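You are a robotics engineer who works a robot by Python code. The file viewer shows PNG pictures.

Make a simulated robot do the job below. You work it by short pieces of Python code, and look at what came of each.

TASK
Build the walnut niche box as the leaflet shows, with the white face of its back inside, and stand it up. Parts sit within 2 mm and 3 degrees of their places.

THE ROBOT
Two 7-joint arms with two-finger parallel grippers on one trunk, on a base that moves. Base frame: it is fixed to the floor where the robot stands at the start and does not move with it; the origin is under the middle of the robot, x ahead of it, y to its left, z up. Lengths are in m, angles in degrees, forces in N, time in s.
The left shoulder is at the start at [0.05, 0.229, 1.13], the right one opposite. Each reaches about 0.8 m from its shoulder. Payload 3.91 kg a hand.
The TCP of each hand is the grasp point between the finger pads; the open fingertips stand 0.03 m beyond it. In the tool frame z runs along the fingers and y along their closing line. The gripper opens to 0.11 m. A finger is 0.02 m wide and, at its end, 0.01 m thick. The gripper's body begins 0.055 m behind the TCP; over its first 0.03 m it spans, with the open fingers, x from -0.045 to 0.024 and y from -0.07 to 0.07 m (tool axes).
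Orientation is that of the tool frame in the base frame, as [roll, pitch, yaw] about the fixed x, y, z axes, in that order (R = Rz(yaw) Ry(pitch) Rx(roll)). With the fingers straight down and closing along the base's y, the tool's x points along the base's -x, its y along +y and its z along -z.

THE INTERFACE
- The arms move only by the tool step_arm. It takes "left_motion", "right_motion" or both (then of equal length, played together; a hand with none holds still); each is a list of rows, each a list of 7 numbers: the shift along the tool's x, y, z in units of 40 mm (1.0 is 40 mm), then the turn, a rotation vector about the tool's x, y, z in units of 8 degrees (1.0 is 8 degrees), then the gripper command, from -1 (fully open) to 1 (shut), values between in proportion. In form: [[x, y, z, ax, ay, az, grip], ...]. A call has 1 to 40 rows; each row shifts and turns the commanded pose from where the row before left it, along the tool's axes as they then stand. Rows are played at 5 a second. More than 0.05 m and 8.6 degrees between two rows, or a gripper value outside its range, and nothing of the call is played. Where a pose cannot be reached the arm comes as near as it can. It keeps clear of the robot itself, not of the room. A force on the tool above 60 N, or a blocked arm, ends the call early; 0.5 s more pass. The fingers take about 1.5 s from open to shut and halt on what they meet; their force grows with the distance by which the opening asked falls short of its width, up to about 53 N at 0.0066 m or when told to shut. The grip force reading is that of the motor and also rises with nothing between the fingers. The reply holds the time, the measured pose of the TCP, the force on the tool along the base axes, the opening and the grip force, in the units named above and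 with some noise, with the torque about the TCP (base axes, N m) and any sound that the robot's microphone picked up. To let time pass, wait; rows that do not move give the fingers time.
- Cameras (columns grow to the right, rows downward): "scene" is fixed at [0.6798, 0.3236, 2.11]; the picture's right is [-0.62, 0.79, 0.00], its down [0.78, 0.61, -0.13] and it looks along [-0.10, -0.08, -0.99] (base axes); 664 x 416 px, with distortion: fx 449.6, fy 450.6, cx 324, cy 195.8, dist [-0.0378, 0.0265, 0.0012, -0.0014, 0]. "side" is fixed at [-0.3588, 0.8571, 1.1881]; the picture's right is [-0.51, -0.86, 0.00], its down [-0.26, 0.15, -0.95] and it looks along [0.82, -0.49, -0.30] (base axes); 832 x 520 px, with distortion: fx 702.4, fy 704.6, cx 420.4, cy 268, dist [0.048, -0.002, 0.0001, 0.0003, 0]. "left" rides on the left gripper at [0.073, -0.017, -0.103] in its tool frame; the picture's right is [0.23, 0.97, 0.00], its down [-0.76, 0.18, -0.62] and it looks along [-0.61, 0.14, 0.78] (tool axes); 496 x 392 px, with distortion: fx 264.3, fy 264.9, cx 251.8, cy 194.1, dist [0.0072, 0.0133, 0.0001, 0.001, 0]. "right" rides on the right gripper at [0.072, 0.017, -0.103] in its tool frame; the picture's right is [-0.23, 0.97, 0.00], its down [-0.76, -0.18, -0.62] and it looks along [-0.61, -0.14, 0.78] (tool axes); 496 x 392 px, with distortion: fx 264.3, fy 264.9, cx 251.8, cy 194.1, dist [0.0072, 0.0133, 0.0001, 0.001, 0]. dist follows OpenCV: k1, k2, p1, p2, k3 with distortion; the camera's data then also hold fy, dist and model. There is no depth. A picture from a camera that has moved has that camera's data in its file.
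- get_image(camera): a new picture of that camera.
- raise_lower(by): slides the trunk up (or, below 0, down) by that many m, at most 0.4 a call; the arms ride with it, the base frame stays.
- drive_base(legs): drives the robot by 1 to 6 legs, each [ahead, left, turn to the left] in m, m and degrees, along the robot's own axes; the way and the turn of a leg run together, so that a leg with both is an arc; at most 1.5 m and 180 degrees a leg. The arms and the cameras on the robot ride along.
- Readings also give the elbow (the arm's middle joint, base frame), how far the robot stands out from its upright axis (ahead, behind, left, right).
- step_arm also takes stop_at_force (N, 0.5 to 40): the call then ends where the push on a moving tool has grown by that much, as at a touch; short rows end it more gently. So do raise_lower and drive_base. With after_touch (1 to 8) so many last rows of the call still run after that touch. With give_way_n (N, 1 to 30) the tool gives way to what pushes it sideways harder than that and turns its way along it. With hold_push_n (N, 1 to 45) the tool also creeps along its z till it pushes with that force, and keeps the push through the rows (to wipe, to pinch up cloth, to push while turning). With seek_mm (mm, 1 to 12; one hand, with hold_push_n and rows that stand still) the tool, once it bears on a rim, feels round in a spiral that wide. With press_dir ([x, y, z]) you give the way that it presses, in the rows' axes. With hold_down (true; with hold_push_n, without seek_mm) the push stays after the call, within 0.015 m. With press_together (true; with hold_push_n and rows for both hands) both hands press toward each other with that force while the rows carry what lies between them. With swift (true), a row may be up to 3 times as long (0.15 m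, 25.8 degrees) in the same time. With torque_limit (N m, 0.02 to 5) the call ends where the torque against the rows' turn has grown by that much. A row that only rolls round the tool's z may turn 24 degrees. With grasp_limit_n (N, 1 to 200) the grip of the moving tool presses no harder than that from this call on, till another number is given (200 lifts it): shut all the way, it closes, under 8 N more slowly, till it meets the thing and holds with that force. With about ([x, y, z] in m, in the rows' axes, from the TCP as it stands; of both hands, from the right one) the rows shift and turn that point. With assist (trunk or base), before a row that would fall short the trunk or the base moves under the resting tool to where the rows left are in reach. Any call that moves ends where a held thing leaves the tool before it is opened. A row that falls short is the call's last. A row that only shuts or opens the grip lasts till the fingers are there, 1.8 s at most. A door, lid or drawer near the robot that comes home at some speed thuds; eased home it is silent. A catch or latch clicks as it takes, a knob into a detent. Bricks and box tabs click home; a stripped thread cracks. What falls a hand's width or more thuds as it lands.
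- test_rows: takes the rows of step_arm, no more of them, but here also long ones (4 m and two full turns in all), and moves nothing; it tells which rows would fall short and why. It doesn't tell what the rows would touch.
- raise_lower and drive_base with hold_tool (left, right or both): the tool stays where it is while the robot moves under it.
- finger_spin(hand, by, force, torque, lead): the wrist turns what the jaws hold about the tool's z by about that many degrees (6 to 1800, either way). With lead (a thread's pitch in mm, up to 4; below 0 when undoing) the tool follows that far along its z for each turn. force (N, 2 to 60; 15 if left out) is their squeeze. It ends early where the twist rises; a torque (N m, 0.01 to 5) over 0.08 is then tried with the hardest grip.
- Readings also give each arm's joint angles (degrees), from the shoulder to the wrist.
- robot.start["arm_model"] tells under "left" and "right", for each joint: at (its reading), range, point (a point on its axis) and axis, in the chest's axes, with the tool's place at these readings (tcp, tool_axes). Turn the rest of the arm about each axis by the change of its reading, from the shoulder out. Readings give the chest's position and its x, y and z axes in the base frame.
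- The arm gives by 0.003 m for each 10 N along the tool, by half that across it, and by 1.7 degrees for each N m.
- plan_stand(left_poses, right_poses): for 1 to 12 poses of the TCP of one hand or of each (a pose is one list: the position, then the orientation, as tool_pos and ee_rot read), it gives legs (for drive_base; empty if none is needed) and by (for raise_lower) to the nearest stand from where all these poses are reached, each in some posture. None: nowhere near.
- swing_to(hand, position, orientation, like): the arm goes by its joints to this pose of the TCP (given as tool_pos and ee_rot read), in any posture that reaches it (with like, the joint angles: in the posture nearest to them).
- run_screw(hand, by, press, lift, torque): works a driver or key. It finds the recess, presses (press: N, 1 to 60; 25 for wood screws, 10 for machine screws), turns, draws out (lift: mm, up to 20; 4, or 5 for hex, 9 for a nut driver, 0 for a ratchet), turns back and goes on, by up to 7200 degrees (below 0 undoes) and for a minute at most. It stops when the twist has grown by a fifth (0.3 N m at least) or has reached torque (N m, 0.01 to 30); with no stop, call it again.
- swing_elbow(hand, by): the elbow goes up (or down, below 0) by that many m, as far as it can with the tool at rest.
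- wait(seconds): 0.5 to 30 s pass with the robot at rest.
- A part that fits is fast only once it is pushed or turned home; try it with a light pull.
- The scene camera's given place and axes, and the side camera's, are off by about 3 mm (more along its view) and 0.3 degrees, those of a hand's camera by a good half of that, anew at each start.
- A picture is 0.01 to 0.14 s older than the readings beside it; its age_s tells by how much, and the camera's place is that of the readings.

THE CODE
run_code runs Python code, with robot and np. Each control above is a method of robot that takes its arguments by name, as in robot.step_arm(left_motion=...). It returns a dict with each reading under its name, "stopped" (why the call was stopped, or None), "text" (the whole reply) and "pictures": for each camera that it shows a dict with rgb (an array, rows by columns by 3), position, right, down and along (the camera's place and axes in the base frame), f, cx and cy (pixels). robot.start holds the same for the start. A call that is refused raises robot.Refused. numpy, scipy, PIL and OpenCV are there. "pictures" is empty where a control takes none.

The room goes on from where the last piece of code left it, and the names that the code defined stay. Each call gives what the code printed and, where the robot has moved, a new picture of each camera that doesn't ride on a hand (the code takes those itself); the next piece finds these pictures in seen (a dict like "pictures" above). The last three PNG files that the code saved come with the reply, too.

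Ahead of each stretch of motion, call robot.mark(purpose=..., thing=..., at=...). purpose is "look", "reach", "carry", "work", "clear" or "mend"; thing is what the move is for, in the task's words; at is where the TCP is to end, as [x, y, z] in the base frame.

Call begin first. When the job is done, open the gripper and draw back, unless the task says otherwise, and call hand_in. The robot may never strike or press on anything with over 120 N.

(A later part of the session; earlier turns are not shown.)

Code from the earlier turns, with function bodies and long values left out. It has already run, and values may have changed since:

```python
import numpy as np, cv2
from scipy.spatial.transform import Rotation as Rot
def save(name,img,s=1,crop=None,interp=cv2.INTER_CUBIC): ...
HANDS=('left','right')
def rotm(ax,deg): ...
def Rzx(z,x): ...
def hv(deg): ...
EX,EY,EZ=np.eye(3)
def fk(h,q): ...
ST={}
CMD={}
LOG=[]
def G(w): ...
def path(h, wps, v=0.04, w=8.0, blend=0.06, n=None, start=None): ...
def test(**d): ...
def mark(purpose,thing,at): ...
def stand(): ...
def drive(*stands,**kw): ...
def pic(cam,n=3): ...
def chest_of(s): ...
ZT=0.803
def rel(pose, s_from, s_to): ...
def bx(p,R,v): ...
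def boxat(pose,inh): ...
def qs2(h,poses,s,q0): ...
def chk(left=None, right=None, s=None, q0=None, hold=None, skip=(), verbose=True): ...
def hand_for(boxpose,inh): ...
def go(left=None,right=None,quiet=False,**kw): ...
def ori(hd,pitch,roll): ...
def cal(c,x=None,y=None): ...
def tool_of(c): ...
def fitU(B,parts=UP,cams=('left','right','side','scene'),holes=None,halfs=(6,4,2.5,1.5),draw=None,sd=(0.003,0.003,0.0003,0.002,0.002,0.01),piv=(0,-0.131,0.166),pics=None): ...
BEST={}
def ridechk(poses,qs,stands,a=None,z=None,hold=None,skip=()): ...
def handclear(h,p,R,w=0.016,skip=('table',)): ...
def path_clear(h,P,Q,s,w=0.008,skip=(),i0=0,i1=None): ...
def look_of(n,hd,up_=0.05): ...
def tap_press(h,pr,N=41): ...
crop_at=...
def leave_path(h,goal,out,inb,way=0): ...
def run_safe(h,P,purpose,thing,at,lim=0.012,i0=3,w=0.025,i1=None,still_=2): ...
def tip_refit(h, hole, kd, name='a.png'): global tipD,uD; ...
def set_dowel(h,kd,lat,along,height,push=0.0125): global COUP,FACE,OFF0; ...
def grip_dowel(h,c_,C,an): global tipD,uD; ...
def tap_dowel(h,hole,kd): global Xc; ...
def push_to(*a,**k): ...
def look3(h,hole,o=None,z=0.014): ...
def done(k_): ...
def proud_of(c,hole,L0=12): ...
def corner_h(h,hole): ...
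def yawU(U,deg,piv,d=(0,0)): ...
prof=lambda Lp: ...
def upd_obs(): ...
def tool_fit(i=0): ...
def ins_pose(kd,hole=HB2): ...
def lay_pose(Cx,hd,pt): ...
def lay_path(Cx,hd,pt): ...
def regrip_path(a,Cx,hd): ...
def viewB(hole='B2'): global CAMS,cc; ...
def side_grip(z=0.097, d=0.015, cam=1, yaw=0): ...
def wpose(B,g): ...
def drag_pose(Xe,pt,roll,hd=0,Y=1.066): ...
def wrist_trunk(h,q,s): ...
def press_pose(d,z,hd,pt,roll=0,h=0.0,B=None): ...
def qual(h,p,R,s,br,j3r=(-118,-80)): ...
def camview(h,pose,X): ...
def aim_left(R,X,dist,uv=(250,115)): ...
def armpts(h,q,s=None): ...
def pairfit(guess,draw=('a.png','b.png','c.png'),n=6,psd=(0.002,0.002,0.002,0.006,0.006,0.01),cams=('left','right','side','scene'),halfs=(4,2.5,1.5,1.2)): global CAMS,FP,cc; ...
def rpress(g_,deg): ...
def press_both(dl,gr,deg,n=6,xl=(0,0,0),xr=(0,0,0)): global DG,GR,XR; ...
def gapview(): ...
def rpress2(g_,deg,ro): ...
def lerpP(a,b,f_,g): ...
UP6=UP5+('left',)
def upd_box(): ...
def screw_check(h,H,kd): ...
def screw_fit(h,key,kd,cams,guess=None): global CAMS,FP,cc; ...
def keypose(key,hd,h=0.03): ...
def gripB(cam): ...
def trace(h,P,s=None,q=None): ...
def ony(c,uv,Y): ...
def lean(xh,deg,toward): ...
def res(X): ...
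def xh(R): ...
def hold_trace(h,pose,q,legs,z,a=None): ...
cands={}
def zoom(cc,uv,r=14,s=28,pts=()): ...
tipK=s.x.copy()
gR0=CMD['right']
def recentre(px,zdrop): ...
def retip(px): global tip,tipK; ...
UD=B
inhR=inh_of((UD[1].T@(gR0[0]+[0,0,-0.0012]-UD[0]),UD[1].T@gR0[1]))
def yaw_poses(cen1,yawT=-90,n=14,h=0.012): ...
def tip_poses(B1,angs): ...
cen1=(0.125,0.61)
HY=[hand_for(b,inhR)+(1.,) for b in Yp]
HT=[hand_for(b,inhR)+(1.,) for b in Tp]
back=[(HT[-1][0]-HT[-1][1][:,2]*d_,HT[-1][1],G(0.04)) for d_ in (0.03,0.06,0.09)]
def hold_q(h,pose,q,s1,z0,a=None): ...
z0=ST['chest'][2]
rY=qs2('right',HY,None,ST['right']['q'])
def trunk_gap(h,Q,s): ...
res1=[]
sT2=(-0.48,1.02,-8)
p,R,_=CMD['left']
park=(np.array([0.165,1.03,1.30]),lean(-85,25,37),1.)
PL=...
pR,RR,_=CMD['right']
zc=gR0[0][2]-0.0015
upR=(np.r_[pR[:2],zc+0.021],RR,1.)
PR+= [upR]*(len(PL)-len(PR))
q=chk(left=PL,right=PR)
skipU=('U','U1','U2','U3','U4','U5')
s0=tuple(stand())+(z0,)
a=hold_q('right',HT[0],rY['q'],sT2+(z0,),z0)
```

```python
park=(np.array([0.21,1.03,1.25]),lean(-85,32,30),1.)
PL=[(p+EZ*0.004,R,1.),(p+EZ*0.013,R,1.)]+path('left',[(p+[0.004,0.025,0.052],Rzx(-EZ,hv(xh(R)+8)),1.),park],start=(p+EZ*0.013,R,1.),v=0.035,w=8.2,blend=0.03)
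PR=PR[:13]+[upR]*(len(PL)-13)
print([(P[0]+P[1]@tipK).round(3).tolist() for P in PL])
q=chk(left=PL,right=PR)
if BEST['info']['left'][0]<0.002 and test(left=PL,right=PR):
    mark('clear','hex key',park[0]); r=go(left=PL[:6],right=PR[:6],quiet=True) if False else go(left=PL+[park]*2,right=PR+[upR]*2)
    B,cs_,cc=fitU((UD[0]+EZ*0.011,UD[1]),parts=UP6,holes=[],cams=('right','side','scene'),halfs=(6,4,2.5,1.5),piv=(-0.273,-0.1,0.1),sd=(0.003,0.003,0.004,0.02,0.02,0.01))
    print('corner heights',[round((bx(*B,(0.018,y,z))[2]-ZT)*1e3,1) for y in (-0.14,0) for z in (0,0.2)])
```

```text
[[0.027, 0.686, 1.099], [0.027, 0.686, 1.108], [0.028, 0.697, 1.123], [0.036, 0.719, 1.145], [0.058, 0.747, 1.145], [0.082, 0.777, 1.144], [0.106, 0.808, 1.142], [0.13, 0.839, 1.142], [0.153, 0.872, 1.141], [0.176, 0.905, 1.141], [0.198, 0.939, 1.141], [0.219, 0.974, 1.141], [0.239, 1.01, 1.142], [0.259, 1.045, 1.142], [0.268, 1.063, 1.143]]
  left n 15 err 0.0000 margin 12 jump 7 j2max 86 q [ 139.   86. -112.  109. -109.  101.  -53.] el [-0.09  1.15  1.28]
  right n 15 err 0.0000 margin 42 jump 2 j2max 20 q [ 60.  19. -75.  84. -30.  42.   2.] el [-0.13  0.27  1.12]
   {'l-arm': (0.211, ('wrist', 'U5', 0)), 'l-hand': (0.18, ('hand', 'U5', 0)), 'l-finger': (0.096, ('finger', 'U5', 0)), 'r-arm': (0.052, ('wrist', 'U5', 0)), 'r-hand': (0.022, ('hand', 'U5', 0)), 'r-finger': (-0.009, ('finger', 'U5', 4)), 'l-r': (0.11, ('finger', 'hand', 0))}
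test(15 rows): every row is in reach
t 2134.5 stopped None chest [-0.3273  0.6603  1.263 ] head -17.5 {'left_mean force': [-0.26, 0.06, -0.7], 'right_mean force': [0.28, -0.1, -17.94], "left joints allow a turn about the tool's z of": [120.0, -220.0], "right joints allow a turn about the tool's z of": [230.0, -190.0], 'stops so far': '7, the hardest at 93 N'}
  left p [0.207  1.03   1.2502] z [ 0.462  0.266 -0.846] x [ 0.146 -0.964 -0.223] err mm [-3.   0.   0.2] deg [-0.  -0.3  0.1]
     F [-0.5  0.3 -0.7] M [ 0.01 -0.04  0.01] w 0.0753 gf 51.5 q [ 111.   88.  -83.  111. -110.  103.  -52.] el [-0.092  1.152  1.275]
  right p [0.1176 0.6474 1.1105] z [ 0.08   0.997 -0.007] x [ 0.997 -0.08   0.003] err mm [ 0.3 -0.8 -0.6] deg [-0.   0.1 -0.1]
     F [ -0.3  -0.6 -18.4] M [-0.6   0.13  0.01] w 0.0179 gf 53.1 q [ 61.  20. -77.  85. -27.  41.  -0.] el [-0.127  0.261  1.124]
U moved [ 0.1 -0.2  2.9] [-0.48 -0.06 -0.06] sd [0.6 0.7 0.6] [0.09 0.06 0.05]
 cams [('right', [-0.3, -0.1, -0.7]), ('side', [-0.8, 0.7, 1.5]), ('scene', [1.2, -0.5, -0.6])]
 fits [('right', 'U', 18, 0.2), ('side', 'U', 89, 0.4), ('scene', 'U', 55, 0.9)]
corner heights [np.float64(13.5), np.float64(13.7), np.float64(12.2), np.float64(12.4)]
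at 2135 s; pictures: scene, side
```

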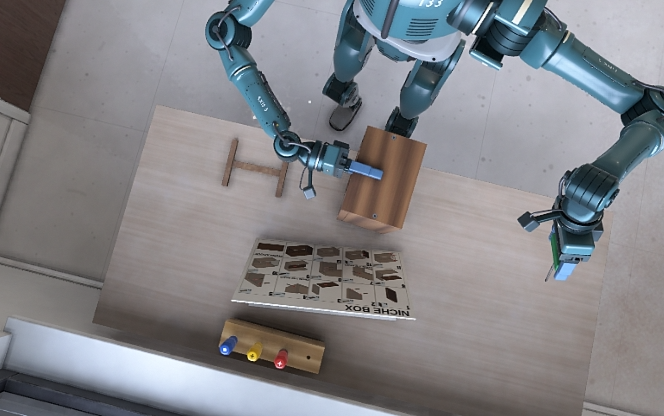

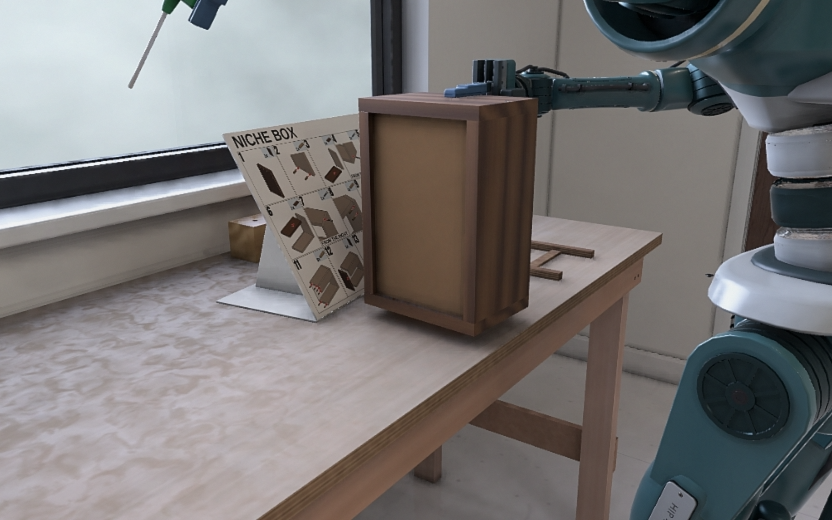

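```python
B,cs_,cc=fitU((UD[0]+EZ*0.020,UD[1]),parts=UP6,holes=[],cams=('right','side','scene'),halfs=(6,4,2.5,1.5),piv=(-0.273,-0.1,0.1),sd=(0.003,0.003,0.004,0.02,0.02,0.01))
print('corner heights',[float(round((bx(*B,(0.018,y,z))[2]-ZT)*1e3,1)) for y in (-0.14,0) for z in (0,0.2)])
inhC=(CMD['right'][1].T@(B[0]-CMD['right'][0]),CMD['right'][1].T@B[1]); print(inhC[0],inhR[0],Rot.from_matrix(inhC[1]@inhR[1].T).as_rotvec(degrees=True))
Yp=yaw_poses(cen1,n=16,h=0.018); HY=[hand_for(b,inhR)+(1.,) for b in Yp]; print(CMD['right'][0],HY[0][0],HY[-1][0])
chk(right=HY,hold=('right',inhC,UP6),skip=skipU); test(right=HY)
```

```text
U moved [ 0.8 -1.5 -0.2] [-0.6  -0.09 -0.07] sd [0.5 0.5 0.6] [0.05 0.03 0.05]
 cams [('right', [-0.7, 0.8, 0.3]), ('side', [-0.2, -0.2, -0.7]), ('scene', [1.3, -0.9, 0.2])]
 fits [('right', 'U', 57, 0.2), ('side', 'U', 134, 0.3), ('scene', 'U', 57, 1.0)]
corner heights [19.3, 19.7, 17.7, 18.1]
[-0.1019  0.2738  0.1048] [-0.1036  0.2716  0.1089] [-0.5911  0.0644 -0.1367]
[0.1173 0.6482 1.1111] [0.1157 0.6458 1.1084] [0.0881 0.6077 1.1084]
  left n 16 err 0.0000 margin 12 jump 1 j2max 87 q [ 112.   87.  -84.  110. -110.  103.  -53.] el [-0.09  1.15  1.28]
  right n 16 err 0.0000 margin 21 jump 10 j2max 32 q [ 42.  12. -84. 120. -41. -81. -18.] el [-0.16  0.32  1.04]
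   {'l-arm': (0.376, ('wrist', 'leaflet', 15)), 'l-hand': (0.33, ('hand', 'leaflet', 15)), 'l-finger': (0.306, ('finger', 'leaflet', 0)), 'r-arm': (0.222, ('upper', 'table', 15)), 'r-hand': (0.181, ('hand', 'wedge2', 0)), 'r-finger': (0.255, ('finger', 'wedge2', 0)), 'l-r': (0.203, ('upper', 'wrist', 15)), 'load-table': (0.015, ('side', 'table', 0)), 'load-obs': (0.035, ('side', 'leaflet', 3)), 'load-trunk': (0.155, ('bottom', 5)), 'load-l': (0.234, ('left', 'upper', 0)), 'load-r': (0.051, ('left', 'wrist', 15))}
test(16 rows): every row is in reach
at 2135 s; pictures: scene, side
```

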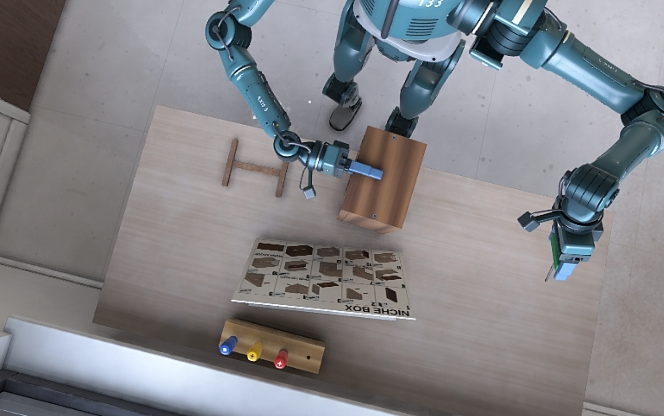

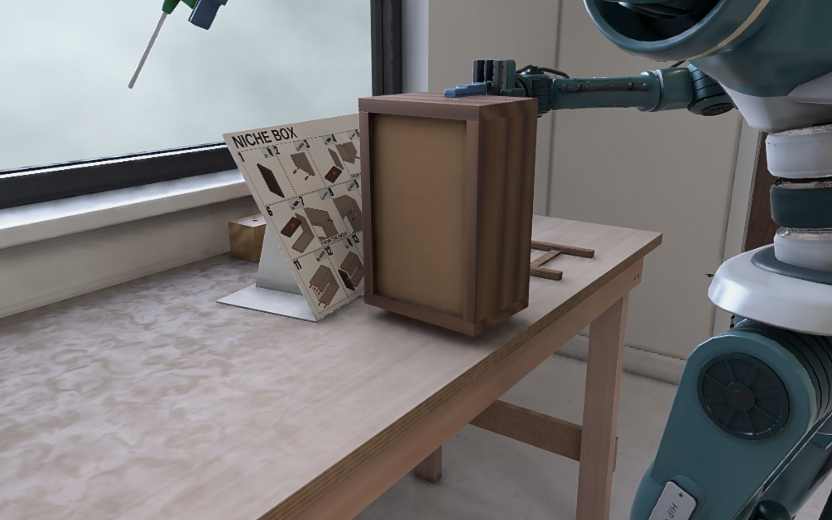

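```python
mark('carry','box',HY[-1][0]); r=go(right=HY+[HY[-1]]*2)
B,cs_,cc=fitU(boxat(CMD['right'],inhC),parts=UP6,holes=[],cams=('right','side','scene'),halfs=(6,4,2.5,1.5),piv=(-0.273,-0.1,0.1),sd=(0.003,0.003,0.004,0.02,0.02,0.02))
print('corner heights',[float(round((bx(*B,(0.018,y,z))[2]-ZT)*1e3,1)) for y in (-0.14,0) for z in (0,0.2)])
```

```text
t 2138.7 stopped None chest [-0.3276  0.6605  1.2598] head -17.5 {'left_mean force': [0.04, 0.26, -1.03], 'right_mean force': [0.41, 0.15, -18.25], "right joints allow a turn about the tool's z of": [140.0, -230.0], 'stops so far': '7, the hardest at 93 N'}
  right p [0.0878 0.6072 1.1079] z [ 1.     0.    -0.012] x [ 0.    -1.     0.003] err mm [-0.3 -0.5 -0.5] deg [ 0.1  0.3 -0.2]
     F [  0.3  -0.8 -18.4] M [ 0.01  0.52 -0.03] w 0.0179 gf 52.4 q [ 48.  12. -88. 120. -38. -85. -13.] el [-0.143  0.314  1.055]
U moved [-0.5  0.1 -0.2] [0.06 0.29 0.19] sd [0.6 0.6 0.6] [0.05 0.04 0.05]
 cams [('right', [1.0, -0.4, 0.6]), ('side', [-0.8, 0.7, -1.1]), ('scene', [-0.6, -0.0, 0.3])]
 fits [('right', 'U', 64, 0.3), ('side', 'U', 123, 0.4), ('scene', 'U', 41, 0.4)]
corner heights [16.7, 16.9, 14.4, 14.6]
at 2139 s; pictures: scene, side
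```

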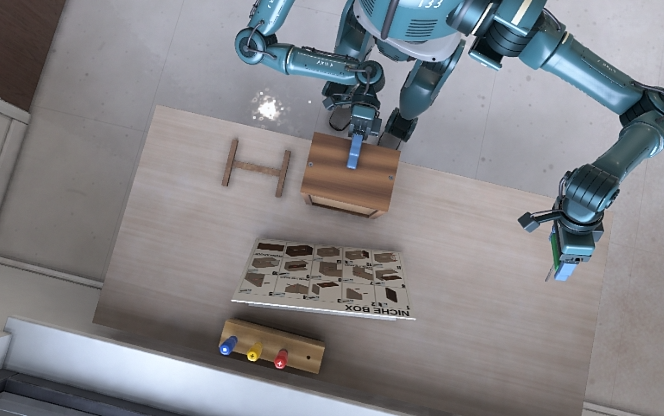

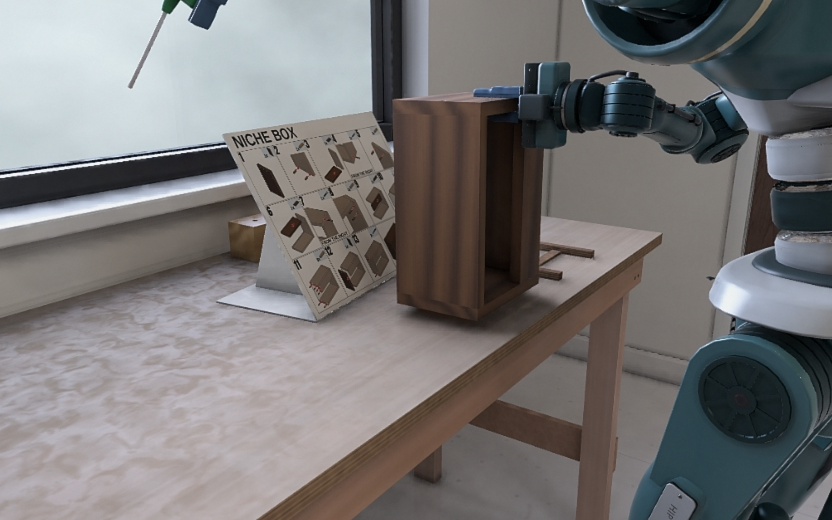

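```python
UD=B; upd_box()
print(hold_q('right',CMD['right'],ST['right']['q'],sT2+(z0,),z0)); m=ridechk({'left':CMD['left']},{'left':ST['left']['q']},[sT2])
if m>0.05:
    mark('carry','box',CMD['right'][0]); r=drive(sT2,hold_tool='right'); print(stand())
    B,cs_,cc=fitU((UD[0]+ST['right']['p']-HY[-1][0],UD[1]),parts=UP6,holes=[],cams=('right','side','scene'),halfs=(6,4,2.5,1.5),piv=(-0.273,-0.1,0.1),sd=(0.003,0.003,0.004,0.02,0.02,0.02))
    print('corner heights',[float(round((bx(*B,(0.018,y,z))[2]-ZT)*1e3,1)) for y in (-0.14,0) for z in (0,0.2)])
```

```text
(array([ 48.7192,  63.3398, -64.2624,  98.2039, -37.9819, -25.6132,  20.633 ]), 19.88787363140942, np.float64(25.613232158803516))
 ride {'larm': (0.299, 'u:U5'), 'lhand': (0.308, 'h:U5'), 'lfinger': (0.341, 'f:leaflet')}
t 2147.1 stopped None chest [-0.4801  1.0193  1.2611] head -8.2 {'stops so far': '7, the hardest at 93 N'}
  left p [-0.0119  1.4709  1.2499] z [ 0.413  0.338 -0.846] x [ 0.302 -0.927 -0.223] err mm [-2.4 -0.1 -1.8] deg [-0.  -0.3  0.2]
     F [ 0.3 -0.7 -0.7] M [-0.03  0.03 -0.02] w 0.0753 gf 52.0 q [ 111.   88.  -83.  110. -110.  104.  -52.] el [-0.329  1.538  1.275]
  right p [0.0857 0.6042 1.1045] z [ 1.     0.002 -0.009] x [ 0.002 -1.     0.005] err mm [-2.4 -3.5 -3.9] deg [ 0.   0.1 -0.1]
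     F [  0.2   1.2 -18.5] M [ 0.14  0.58 -0.01] w 0.0179 gf 52.9 q [ 52.  64. -68.  98. -40. -26.  24.] el [-0.378  0.499  1.171]
(np.float64(-0.48007951798135035), np.float64(1.0192725966468275), np.float64(-8.216327193883972))
U moved [0.7 0.  0. ] [-0.21 -0.27 -0.11] sd [0.6 0.6 0.6] [0.05 0.04 0.05]
 cams [('right', [0.7, -0.0, 0.9]), ('side', [-0.6, 0.3, -1.3]), ('scene', [-0.6, -0.3, -0.0])]
 fits [('right', 'U', 59, 0.2), ('side', 'U', 121, 0.3), ('scene', 'U', 40, 0.5)]
corner heights [12.3, 13.2, 10.6, 11.5]
at 2147 s; pictures: scene, side
```

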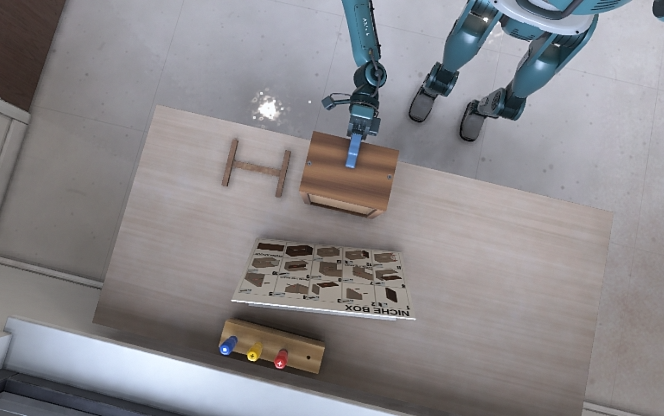

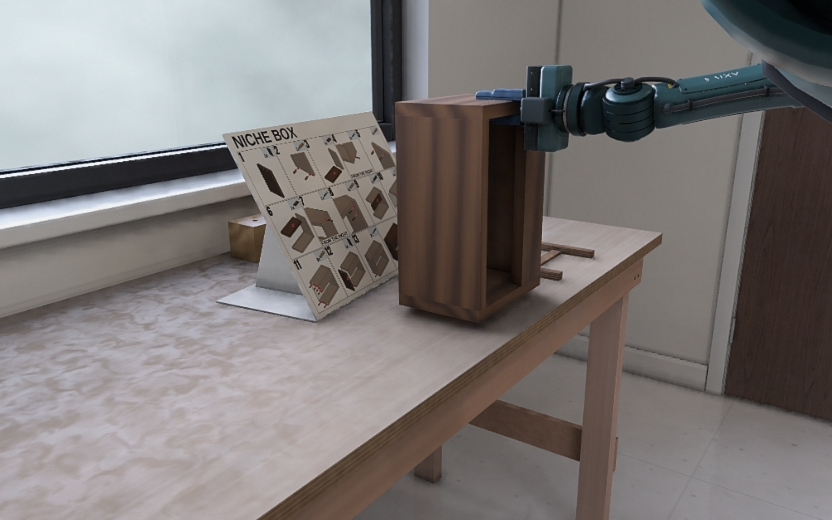

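```python
tp,tR=tool_of(cal(cs_[0]))
CMD['right']=((tp+ST['right']['p'])/2,Rot.from_matrix([tR,ST['right']['R']]).mean().as_matrix(),1.)
CMD['left']=(0.4*CMD['left'][0]+0.6*ST['left']['p'],Rot.from_matrix([CMD['left'][1],ST['left']['R']]).mean().as_matrix(),1.)
UD=B; upd_box(); pc,Rc_,_=CMD['right']
inhN=(Rc_.T@(B[0]-pc),Rc_.T@B[1]); print('in hand now',inhN[0],Rot.from_matrix(inhN[1]@inhR[1].T).as_rotvec(degrees=True))
Q=Rot.from_rotvec([0.6,0,0],degrees=True).as_matrix(); inhT=(Q@inhN[0],Q@inhN[1]); print(inhT[0],inhR[0])
yawB=np.degrees(np.arctan2(B[1][1,2],B[1][0,2])); RB=rotm(EZ,yawB)@np.array([[0,0,1.],[0,1,0],[-1,0,0]])
gb=-inhT[1].T@inhT[0]; pB=pc-RB@gb; pB[2]=ZT+0.018; B1=(pB,RB); print(yawB,B1[0],B[0],'pivot',bx(*B1,(0.018,-0.07,0)))
def tip_hand(angs,dz): 
    return [(lambda H:(H[0]+EZ*d_,H[1],1.))(hand_for(b,inhT)) for b,d_ in zip(tip_poses(B1,angs),dz)]
A=np.r_[0.5,2,4.5,7.5,10]; S1=tip_hand(A,[0.009,0.005,0.001,-0.002,-0.003]); rest=tip_hand(np.linspace(14,90,16),[0]*16)
print(pc,[P[0].round(4).tolist() for P in S1])
chk(right=S1+rest,hold=('right',inhT,UP6),skip=skipU)
if test(right=S1+rest):
    mark('work','box',rest[-1][0]); r=go(right=S1+[S1[-1]]*3)
```

```text
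in hand now [-0.1013  0.2733  0.1062] [-0.4684 -0.0423 -0.3142]
[-0.1013  0.2721  0.109 ] [-0.1036  0.2716  0.1089]
-89.9841402169404 [0.1918 0.7055 0.8183] [0.1885 0.7043 0.8289] pivot [0.1218 0.7055 0.8003]
[0.085  0.6043 1.1036] [[0.085, 0.6068, 1.1012], [0.085, 0.6145, 1.0997], [0.085, 0.6274, 1.0994], [0.085, 0.6431, 1.1], [0.085, 0.6564, 1.1015]]
  left n 21 err 0.0000 margin 12 jump 2 j2max 87 q [ 113.   87.  -84.  110. -110.  103.  -53.] el [-0.32  1.54  1.28]
  right n 21 err 0.0000 margin 24 jump 8 j2max 64 q [ 45.   1. -95.  59. -52. -65. -62.] el [-0.25  0.77  1.04]
   {'l-arm': (0.519, ('wrist', 'table', 0)), 'l-hand': (0.467, ('hand', 'table', 20)), 'l-finger': (0.424, ('finger', 'table', 0)), 'r-arm': (0.063, ('wrist', 'table', 20)), 'r-hand': (0.057, ('hand', 'table', 20)), 'r-finger': (0.09, ('finger', 'table', 20)), 'l-r': (0.328, ('upper', 'upper', 0)), 'load-table': (-0.003, ('side', 'table', 4)), 'load-obs': (0.066, ('bottom', 'leaflet', 19)), 'load-trunk': (0.362, ('left', 20)), 'load-l': (0.465, ('left', 'hand', 19)), 'load-r': (0.052, ('left', 'wrist', 20))}
test(21 rows): every row is in reach
t 2148.9 stopped None chest [-0.4811  1.0201  1.2615] head -8.2 {'left_mean force': [0.23, -0.11, -0.86], 'right_mean force': [-0.95, -2.23, -10.79], "right joints allow a turn about the tool's z of": [320.0, -220.0], 'stops so far': '7, the hardest at 93 N'}
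  right p [0.0838 0.6548 1.1035] z [ 1.    -0.    -0.003] x [ 0.    -0.986  0.165] err mm [-1.2 -1.6  2. ] deg [ 0.6 -0.2 -0.1]
     F [ -2.1  -3.  -10.2] M [ 0.3   0.39 -0.1 ] w 0.0179 gf 52.6 q [ 54.  60. -73. 103. -35. -35.   8.] el [-0.359  0.511  1.163]
at 2149 s; pictures: scene, side
```

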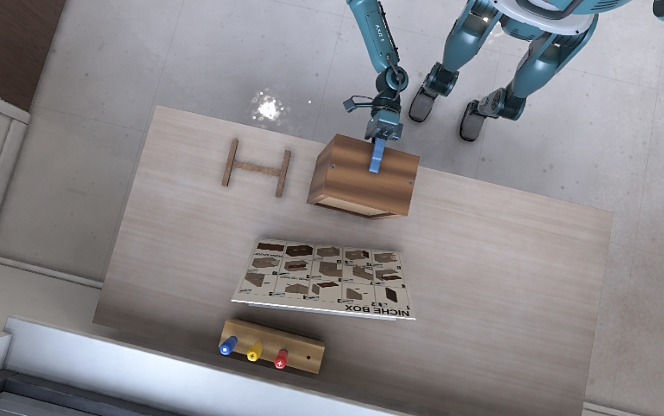

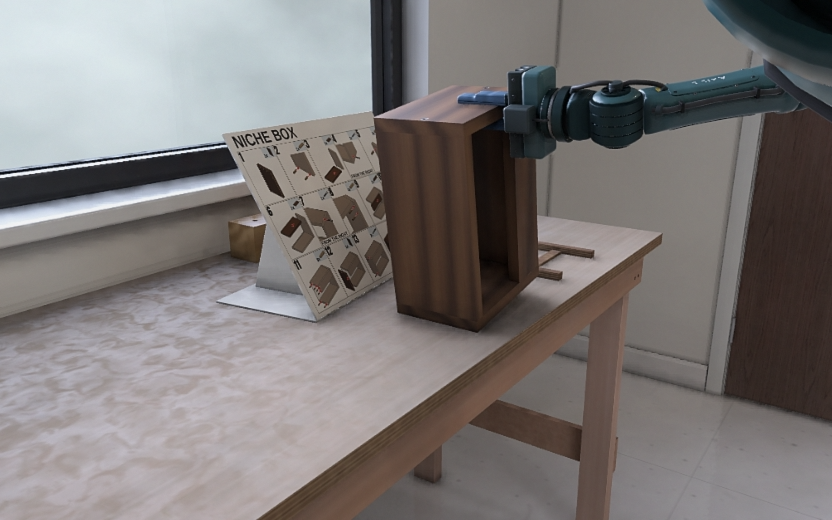

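```python
A=np.r_[12,16,20.5,25,29.5,34,38.5,43,47.5,52,56,58]; S2=tip_hand(A,[-0.0045]+[-0.006]*6+[-0.0055]*5)
r=go(right=S2+[S2[-1]]*2)
Bn=tip_poses(B1,[58])[0]
B,cs_,cc=fitU(Bn,parts=UP6,holes=[],cams=('right','side','scene'),halfs=(6,4,2.5,1.5),piv=(-0.273,-0.1,0.1),sd=(0.003,0.003,0.004,0.02,0.02,0.02))
print('pivot edge',[bx(*B,(0.018,y,0)).round(4) for y in (-0.14,0)])
```

```text
t 2151.8 stopped None chest [-0.4808  1.021   1.2621] head -8.2 {'left_mean force': [-0.14, -0.35, -0.43], 'right_mean force': [-0.55, 2.3, -4.49], "right joints allow a turn about the tool's z of": [240.0, -170.0], 'stops so far': '7, the hardest at 93 N'}
  right p [0.0851 0.9015 1.039 ] z [ 1.    -0.001  0.   ] x [-0.001 -0.53   0.848] err mm [0.2 2.8 4.2] deg [ 0.1 -0.3  0.2]
     F [-1.2  2.6 -3.6] M [0.13 0.37 0.09] w 0.0175 gf 52.6 q [ 60.  25. -95.  96. -35. -68. -44.] el [-0.234  0.639  1.116]
U moved [-2.4  2.2 -1.3] [ 0.17  0.06 -0.1 ] sd [0.6 0.6 0.6] [0.04 0.04 0.04]
 cams [('right', [1.2, 0.5, 0.3]), ('side', [-0.9, -0.4, -1.2]), ('scene', [-0.8, -0.6, 0.8])]
 fits [('right', 'U', 57, 0.3), ('side', 'U', 103, 0.3), ('scene', 'U', 84, 0.7)]
pivot edge [array([0.0487, 0.7085, 0.7984]), array([0.1887, 0.7083, 0.7983])]
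at 2152 s; pictures: scene, side
```

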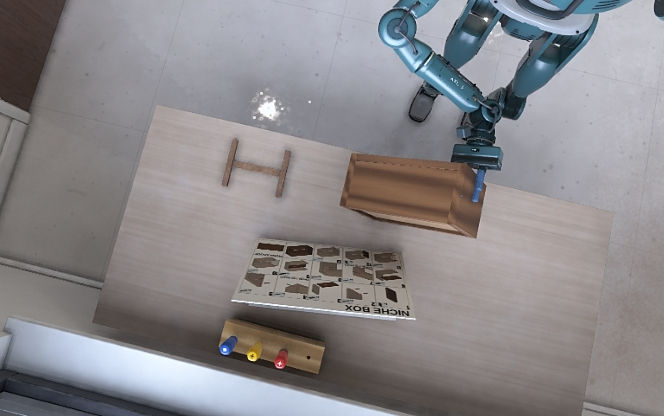

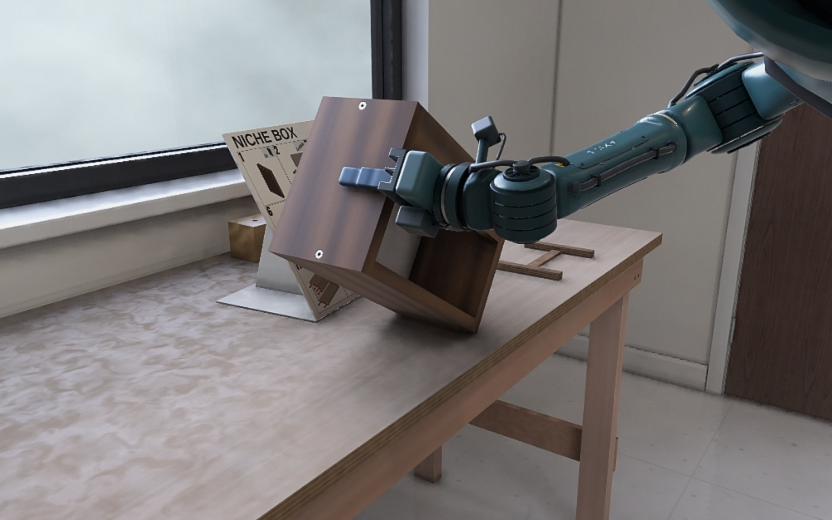

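```python
A=np.r_[60,64,68.5,73,77.5,81.5,84.5,86.7,88.2,89.1,89.7,90,90]; S3=tip_hand(A,[-0.005]*3+[-0.004]*3+[-0.0035]*4+[-0.004,-0.005,-0.006])
chk(right=S3,hold=('right',inhT,UP6),skip=skipU,verbose=False); print({k:BEST[k] for k in ('r-arm','r-hand','load-obs')})
r=go(right=S3+[S3[-1]]*3); print([k for k in r if 'sound' in k or 'heard' in k],r['text'][-200:])
B,cs_,cc=fitU(tip_poses(B1,[90])[0],parts=UP6,holes=[],cams=('right','side','scene'),halfs=(6,4,2.5,1.5),piv=(-0.273,-0.1,0.1),sd=(0.003,0.003,0.004,0.02,0.02,0.02))
print('bottom corners',[bx(*B,(x,y,0)).round(4) for x in (0.018,-0.282) for y in (-0.14,0)])
```

```text
{'r-arm': (0.058, ('wrist', 'table', 12)), 'r-hand': (0.051, ('hand', 'table', 12)), 'load-obs': (0.066, ('bottom', 'leaflet', 5))}
t 2155.1 stopped None chest [-0.4796  1.0194  1.2605] head -8.2 {'left_mean force': [0.47, 0.06, -0.94], 'right_mean force': [-1.95, 1.26, -3.39], "right joints allow a turn about the tool's z of": [240.0, -130.0], 'stops so far': '7, the hardest at 93 N'}
  right p [0.084  0.9981 0.9018] z [1.    0.    0.003] x [-0.003  0.002  1.   ] err mm [-0.9  1.5  6.3] deg [-0.  -0.3  0.4]
     F [-1.9  2.9 -3.4] M [-0.07  0.38  0.01] w 0.0175 gf 52.7 q [  52.   -1. -108.   59.  -42.  -70.  -57.] el [-0.225  0.775  1.064]
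[] ut: [0.595, 0.295, 0.596, 0.295]
chest position: [-0.2216, 0.3736, 1.2605]
chest axes: [[0.958, 0.2867, -0.0002], [-0.2867, 0.958, -0.0003], [0.0001, 0.0004, 1.0]]
stops so far: 7, the hardest at 93 N
U moved [-2.3  1.8 -0.6] [0.   0.21 0.01] sd [0.6 0.6 0.6] [0.03 0.04 0.04]
 cams [('right', [0.7, 0.6, 0.5]), ('side', [-0.2, -0.6, -1.1]), ('scene', [-0.7, -0.5, 0.3])]
 fits [('right', 'U', 58, 0.3), ('side', 'U', 124, 0.6), ('scene', 'U', 82, 0.9)]
bottom corners [array([0.0491, 0.7073, 0.7998]), array([0.1891, 0.7074, 0.7993]), array([0.049 , 1.0073, 0.7998]), array([0.189 , 1.0074, 0.7993])]
at 2155 s; pictures: scene, side
```

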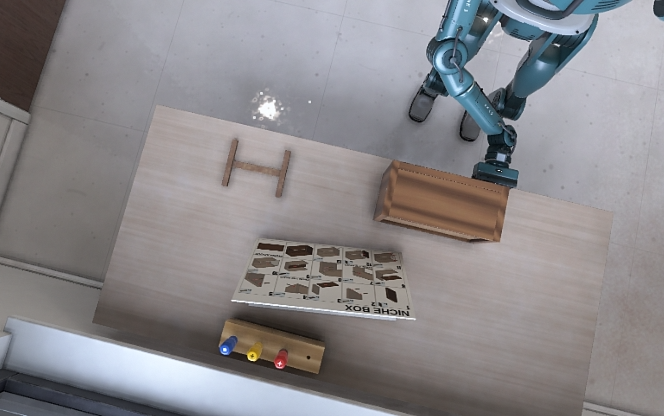

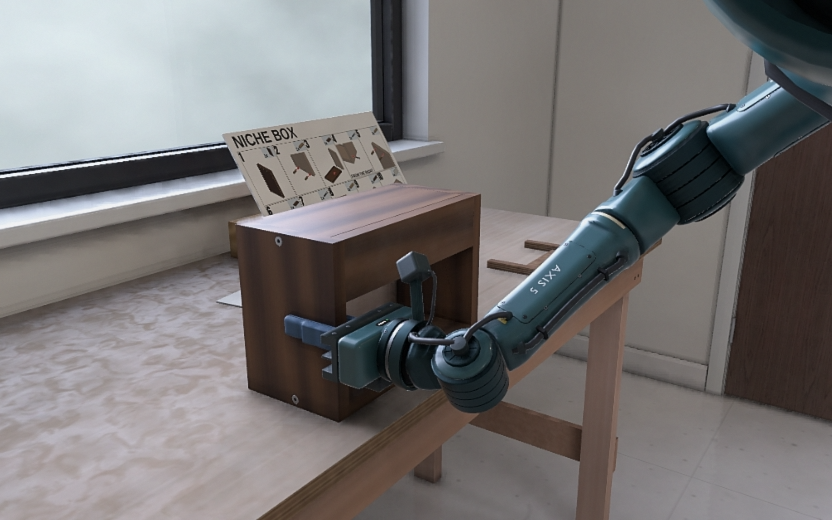

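```python
UD=B; upd_box()
p,R,_=CMD['right']; p=p+np.array([-0.0005,0.001,0.003])
ch,Rc=chest_of(None)
legsK=[(-0.295,0.70,-79),(-0.228,0.578,-79)]
best=None
for prel,zdir in [((0.34,-0.20,1.04),(15,10)),((0.36,-0.24,1.06),(10,10)),((0.33,-0.16,1.05),(25,15)),((0.40,-0.22,1.05),(0,5))]:
    pk=np.r_[(ch+Rc@np.r_[prel[:2],0])[:2],prel[2]]; Rp=ori(stand()[2]+zdir[0],zdir[1],0)
    PR=[(p,R,G(0.03)),(p,R,G(0.038)),(p-R[:,2]*0.012,R,G(0.04))]+path('right',[(p-R[:,2]*0.095,R,G(0.04)),(pk,Rp,G(0.06))],start=(p-R[:,2]*0.012,R,G(0.04)),v=0.032,blend=0.025)
    r_=qs2('right',PR,None,ST['right']['q']); print(prel,pk.round(3),None if r_ is None else ({k:v for k,v in r_.items() if k!='Q'},trunk_gap('right',r_['Q'],None),path_clear('right',PR,r_['Q'],None,w=0.04,i0=2)))
    if r_:
        m=ridechk({'left':CMD['left'],'right':PR[-1]},{'left':ST['left']['q'],'right':r_['q']},legsK); cands[prel]=PR
```

```text
(0.34, -0.2, 1.04) [-0.172  0.773  1.04 ] None
(0.36, -0.24, 1.06) [-0.158  0.73   1.06 ] None
(0.33, -0.16, 1.05) [-0.176  0.814  1.05 ] None
(0.4, -0.22, 1.05) [-0.115  0.745  1.05 ] ({'q': array([ 27.0037,  64.5758, -76.2577, 138.857 , -47.4685, -74.5091, -82.0846]), 'm': 5, 'tr': 91, 'm6': 68, 'j2': 65, 'jump': 8}, 0.262, (0.01, 'U5', 2))
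 ride {'larm': (0.175, 'u:leaflet'), 'lhand': (0.241, 'h:leaflet'), 'lfinger': (0.164, 'f:leaflet'), 'rarm': (0.253, 'w:U3'), 'rhand': (0.204, 'h:U'), 'rfinger': (0.134, 'f:U3')}
at 2155 s; pictures: none, as the robot has not moved
```

```python
import io,contextlib
out=[]
for ax_ in (0.40,0.44):
  for ay in (-0.04,-0.12,-0.2):
    for z_ in (0.92,0.97):
      for zdir in ((15,15),(0,20),(25,25)):
        pk=np.r_[(ch+Rc@np.r_[ax_,ay,0])[:2],z_]; Rp=ori(stand()[2]+zdir[0],zdir[1],0)
        PR=[(p,R,G(0.03)),(p,R,G(0.038)),(p-R[:,2]*0.012,R,G(0.04))]+path('right',[(p-R[:,2]*0.10,R,G(0.04)),(pk,Rp,G(0.07))],start=(p-R[:,2]*0.012,R,G(0.04)),v=0.032,blend=0.025)
        r_=qs2('right',PR,None,ST['right']['q'])
        if r_:
            with contextlib.redirect_stdout(io.StringIO()): m=ridechk({'right':PR[-1]},{'right':r_['q']},legsK)
            out.append((len(PR),round(m,3),r_['m'],trunk_gap('right',r_['Q'],None),path_clear('right',PR,r_['Q'],None,w=0.05,i0=6)[0],(ax_,ay,z_,zdir),r_['q'].round(0).tolist(),PR))
for x in sorted([o for o in out if o[1]>0.055 and o[2]>=15],key=lambda o:(o[0],-o[1]))[:12]: print(x[:-1])
```

```text
(11, 0.07, 22, 0.258, 0.045, (0.4, -0.04, 0.92, (25, 25)), [40.0, 38.0, -94.0, 119.0, -28.0, -60.0, -93.0])
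(11, 0.069, 17, 0.258, 0.047, (0.4, -0.04, 0.97, (25, 25)), [44.0, 40.0, -91.0, 127.0, -20.0, -65.0, -99.0])
(11, 0.063, 22, 0.239, 0.042, (0.4, -0.04, 0.92, (15, 15)), [33.0, 33.0, -92.0, 114.0, -45.0, -70.0, -86.0])
(11, 0.062, 22, 0.239, 0.046, (0.4, -0.04, 0.97, (15, 15)), [35.0, 34.0, -90.0, 122.0, -39.0, -74.0, -93.0])
(13, 0.103, 21, 0.264, 0.042, (0.4, -0.12, 0.92, (25, 25)), [40.0, 54.0, -93.0, 123.0, -33.0, -50.0, -87.0])
(13, 0.101, 22, 0.258, 0.042, (0.4, -0.12, 0.92, (15, 15)), [31.0, 48.0, -91.0, 119.0, -49.0, -63.0, -79.0])
(13, 0.101, 16, 0.257, 0.044, (0.4, -0.12, 0.97, (15, 15)), [35.0, 51.0, -89.0, 128.0, -42.0, -65.0, -86.0])
(13, 0.092, 22, 0.247, 0.041, (0.4, -0.12, 0.92, (0, 20)), [26.0, 39.0, -83.0, 119.0, -41.0, -79.0, -87.0])
(13, 0.092, 16, 0.247, 0.043, (0.4, -0.12, 0.97, (0, 20)), [28.0, 41.0, -81.0, 128.0, -35.0, -83.0, -94.0])
(13, 0.065, 22, 0.271, 0.037, (0.44, -0.12, 0.92, (15, 15)), [36.0, 46.0, -89.0, 114.0, -45.0, -59.0, -79.0])
(13, 0.065, 22, 0.272, 0.037, (0.44, -0.12, 0.92, (25, 25)), [44.0, 51.0, -92.0, 117.0, -28.0, -46.0, -88.0])
(13, 0.065, 21, 0.27, 0.039, (0.44, -0.12, 0.97, (15, 15)), [39.0, 49.0, -87.0, 123.0, -37.0, -61.0, -86.0])
at 2155 s; pictures: none, as the robot has not moved
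```

```python
pk=np.r_[(ch+Rc@np.r_[0.40,-0.12,0])[:2],0.935]; Rp=ori(stand()[2]+20,18,0)
PR=[(p,R,G(0.03)),(p,R,G(0.038)),(p-R[:,2]*0.012,R,G(0.04))]+path('right',[(p-R[:,2]*0.10,R,G(0.04)),(pk,Rp,G(0.08))],start=(p-R[:,2]*0.012,R,G(0.04)),v=0.032,blend=0.025)
r_=qs2('right',PR,None,ST['right']['q']); print(r_['m'],[handclear('right',P[0],P[1],0.04 if i<7 else 0.08,skip=('table',)) for i,P in enumerate(PR)])
if test(right=PR):
    mark('clear','box',pk); r=go(right=PR+[PR[-1]]*2)
    cr=pic('right',4); save('a.png',np.clip(cr['rgb']*1.2,0,255),2.4)
    cd=cal(pic('side',6)); save('b.png',crop_at(cd,bx(*UD,(-0.15,-0.07,0.1)),150,1300))
```

```text
21 [(0.01, 'U5'), (0.01, 'U5'), (0.01, 'U5'), (0.01, 'U5'), (0.01, 'U5'), (0.023, 'U5'), (0.042, 'U5'), (0.056, 'U3'), (0.067, 'U3'), (0.078, 'U3'), (0.091, 'U3'), (0.103, 'U3'), (0.109, 'U3')]
test(13 rows): every row is in reach
t 2159.1 stopped None chest [-0.4818  1.0194  1.2585] head -8.2 {'left_mean force': [-0.18, -0.05, -0.71], 'right_mean force': [-0.07, 0.05, -0.06], "right joints allow a turn about the tool's z of": [360.0, -120.0], 'stops so far': '7, the hardest at 93 N'}
  right p [-0.1017  0.8446  0.9372] z [ 0.931  0.199 -0.307] x [0.302 0.059 0.952] err mm [-0.9  1.2  2.2] deg [ 0.3 -0.   0.2]
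     F [ 0.3 -0.7  0.3] M [-0.02 -0.04 -0.05] w 0.0797 gf 0.0 q [  63.   46. -122.  124.  -40.  -70.  -67.] el [-0.304  0.55   1.146]
at 2159 s; pictures: scene, side, a.png, b.png
```

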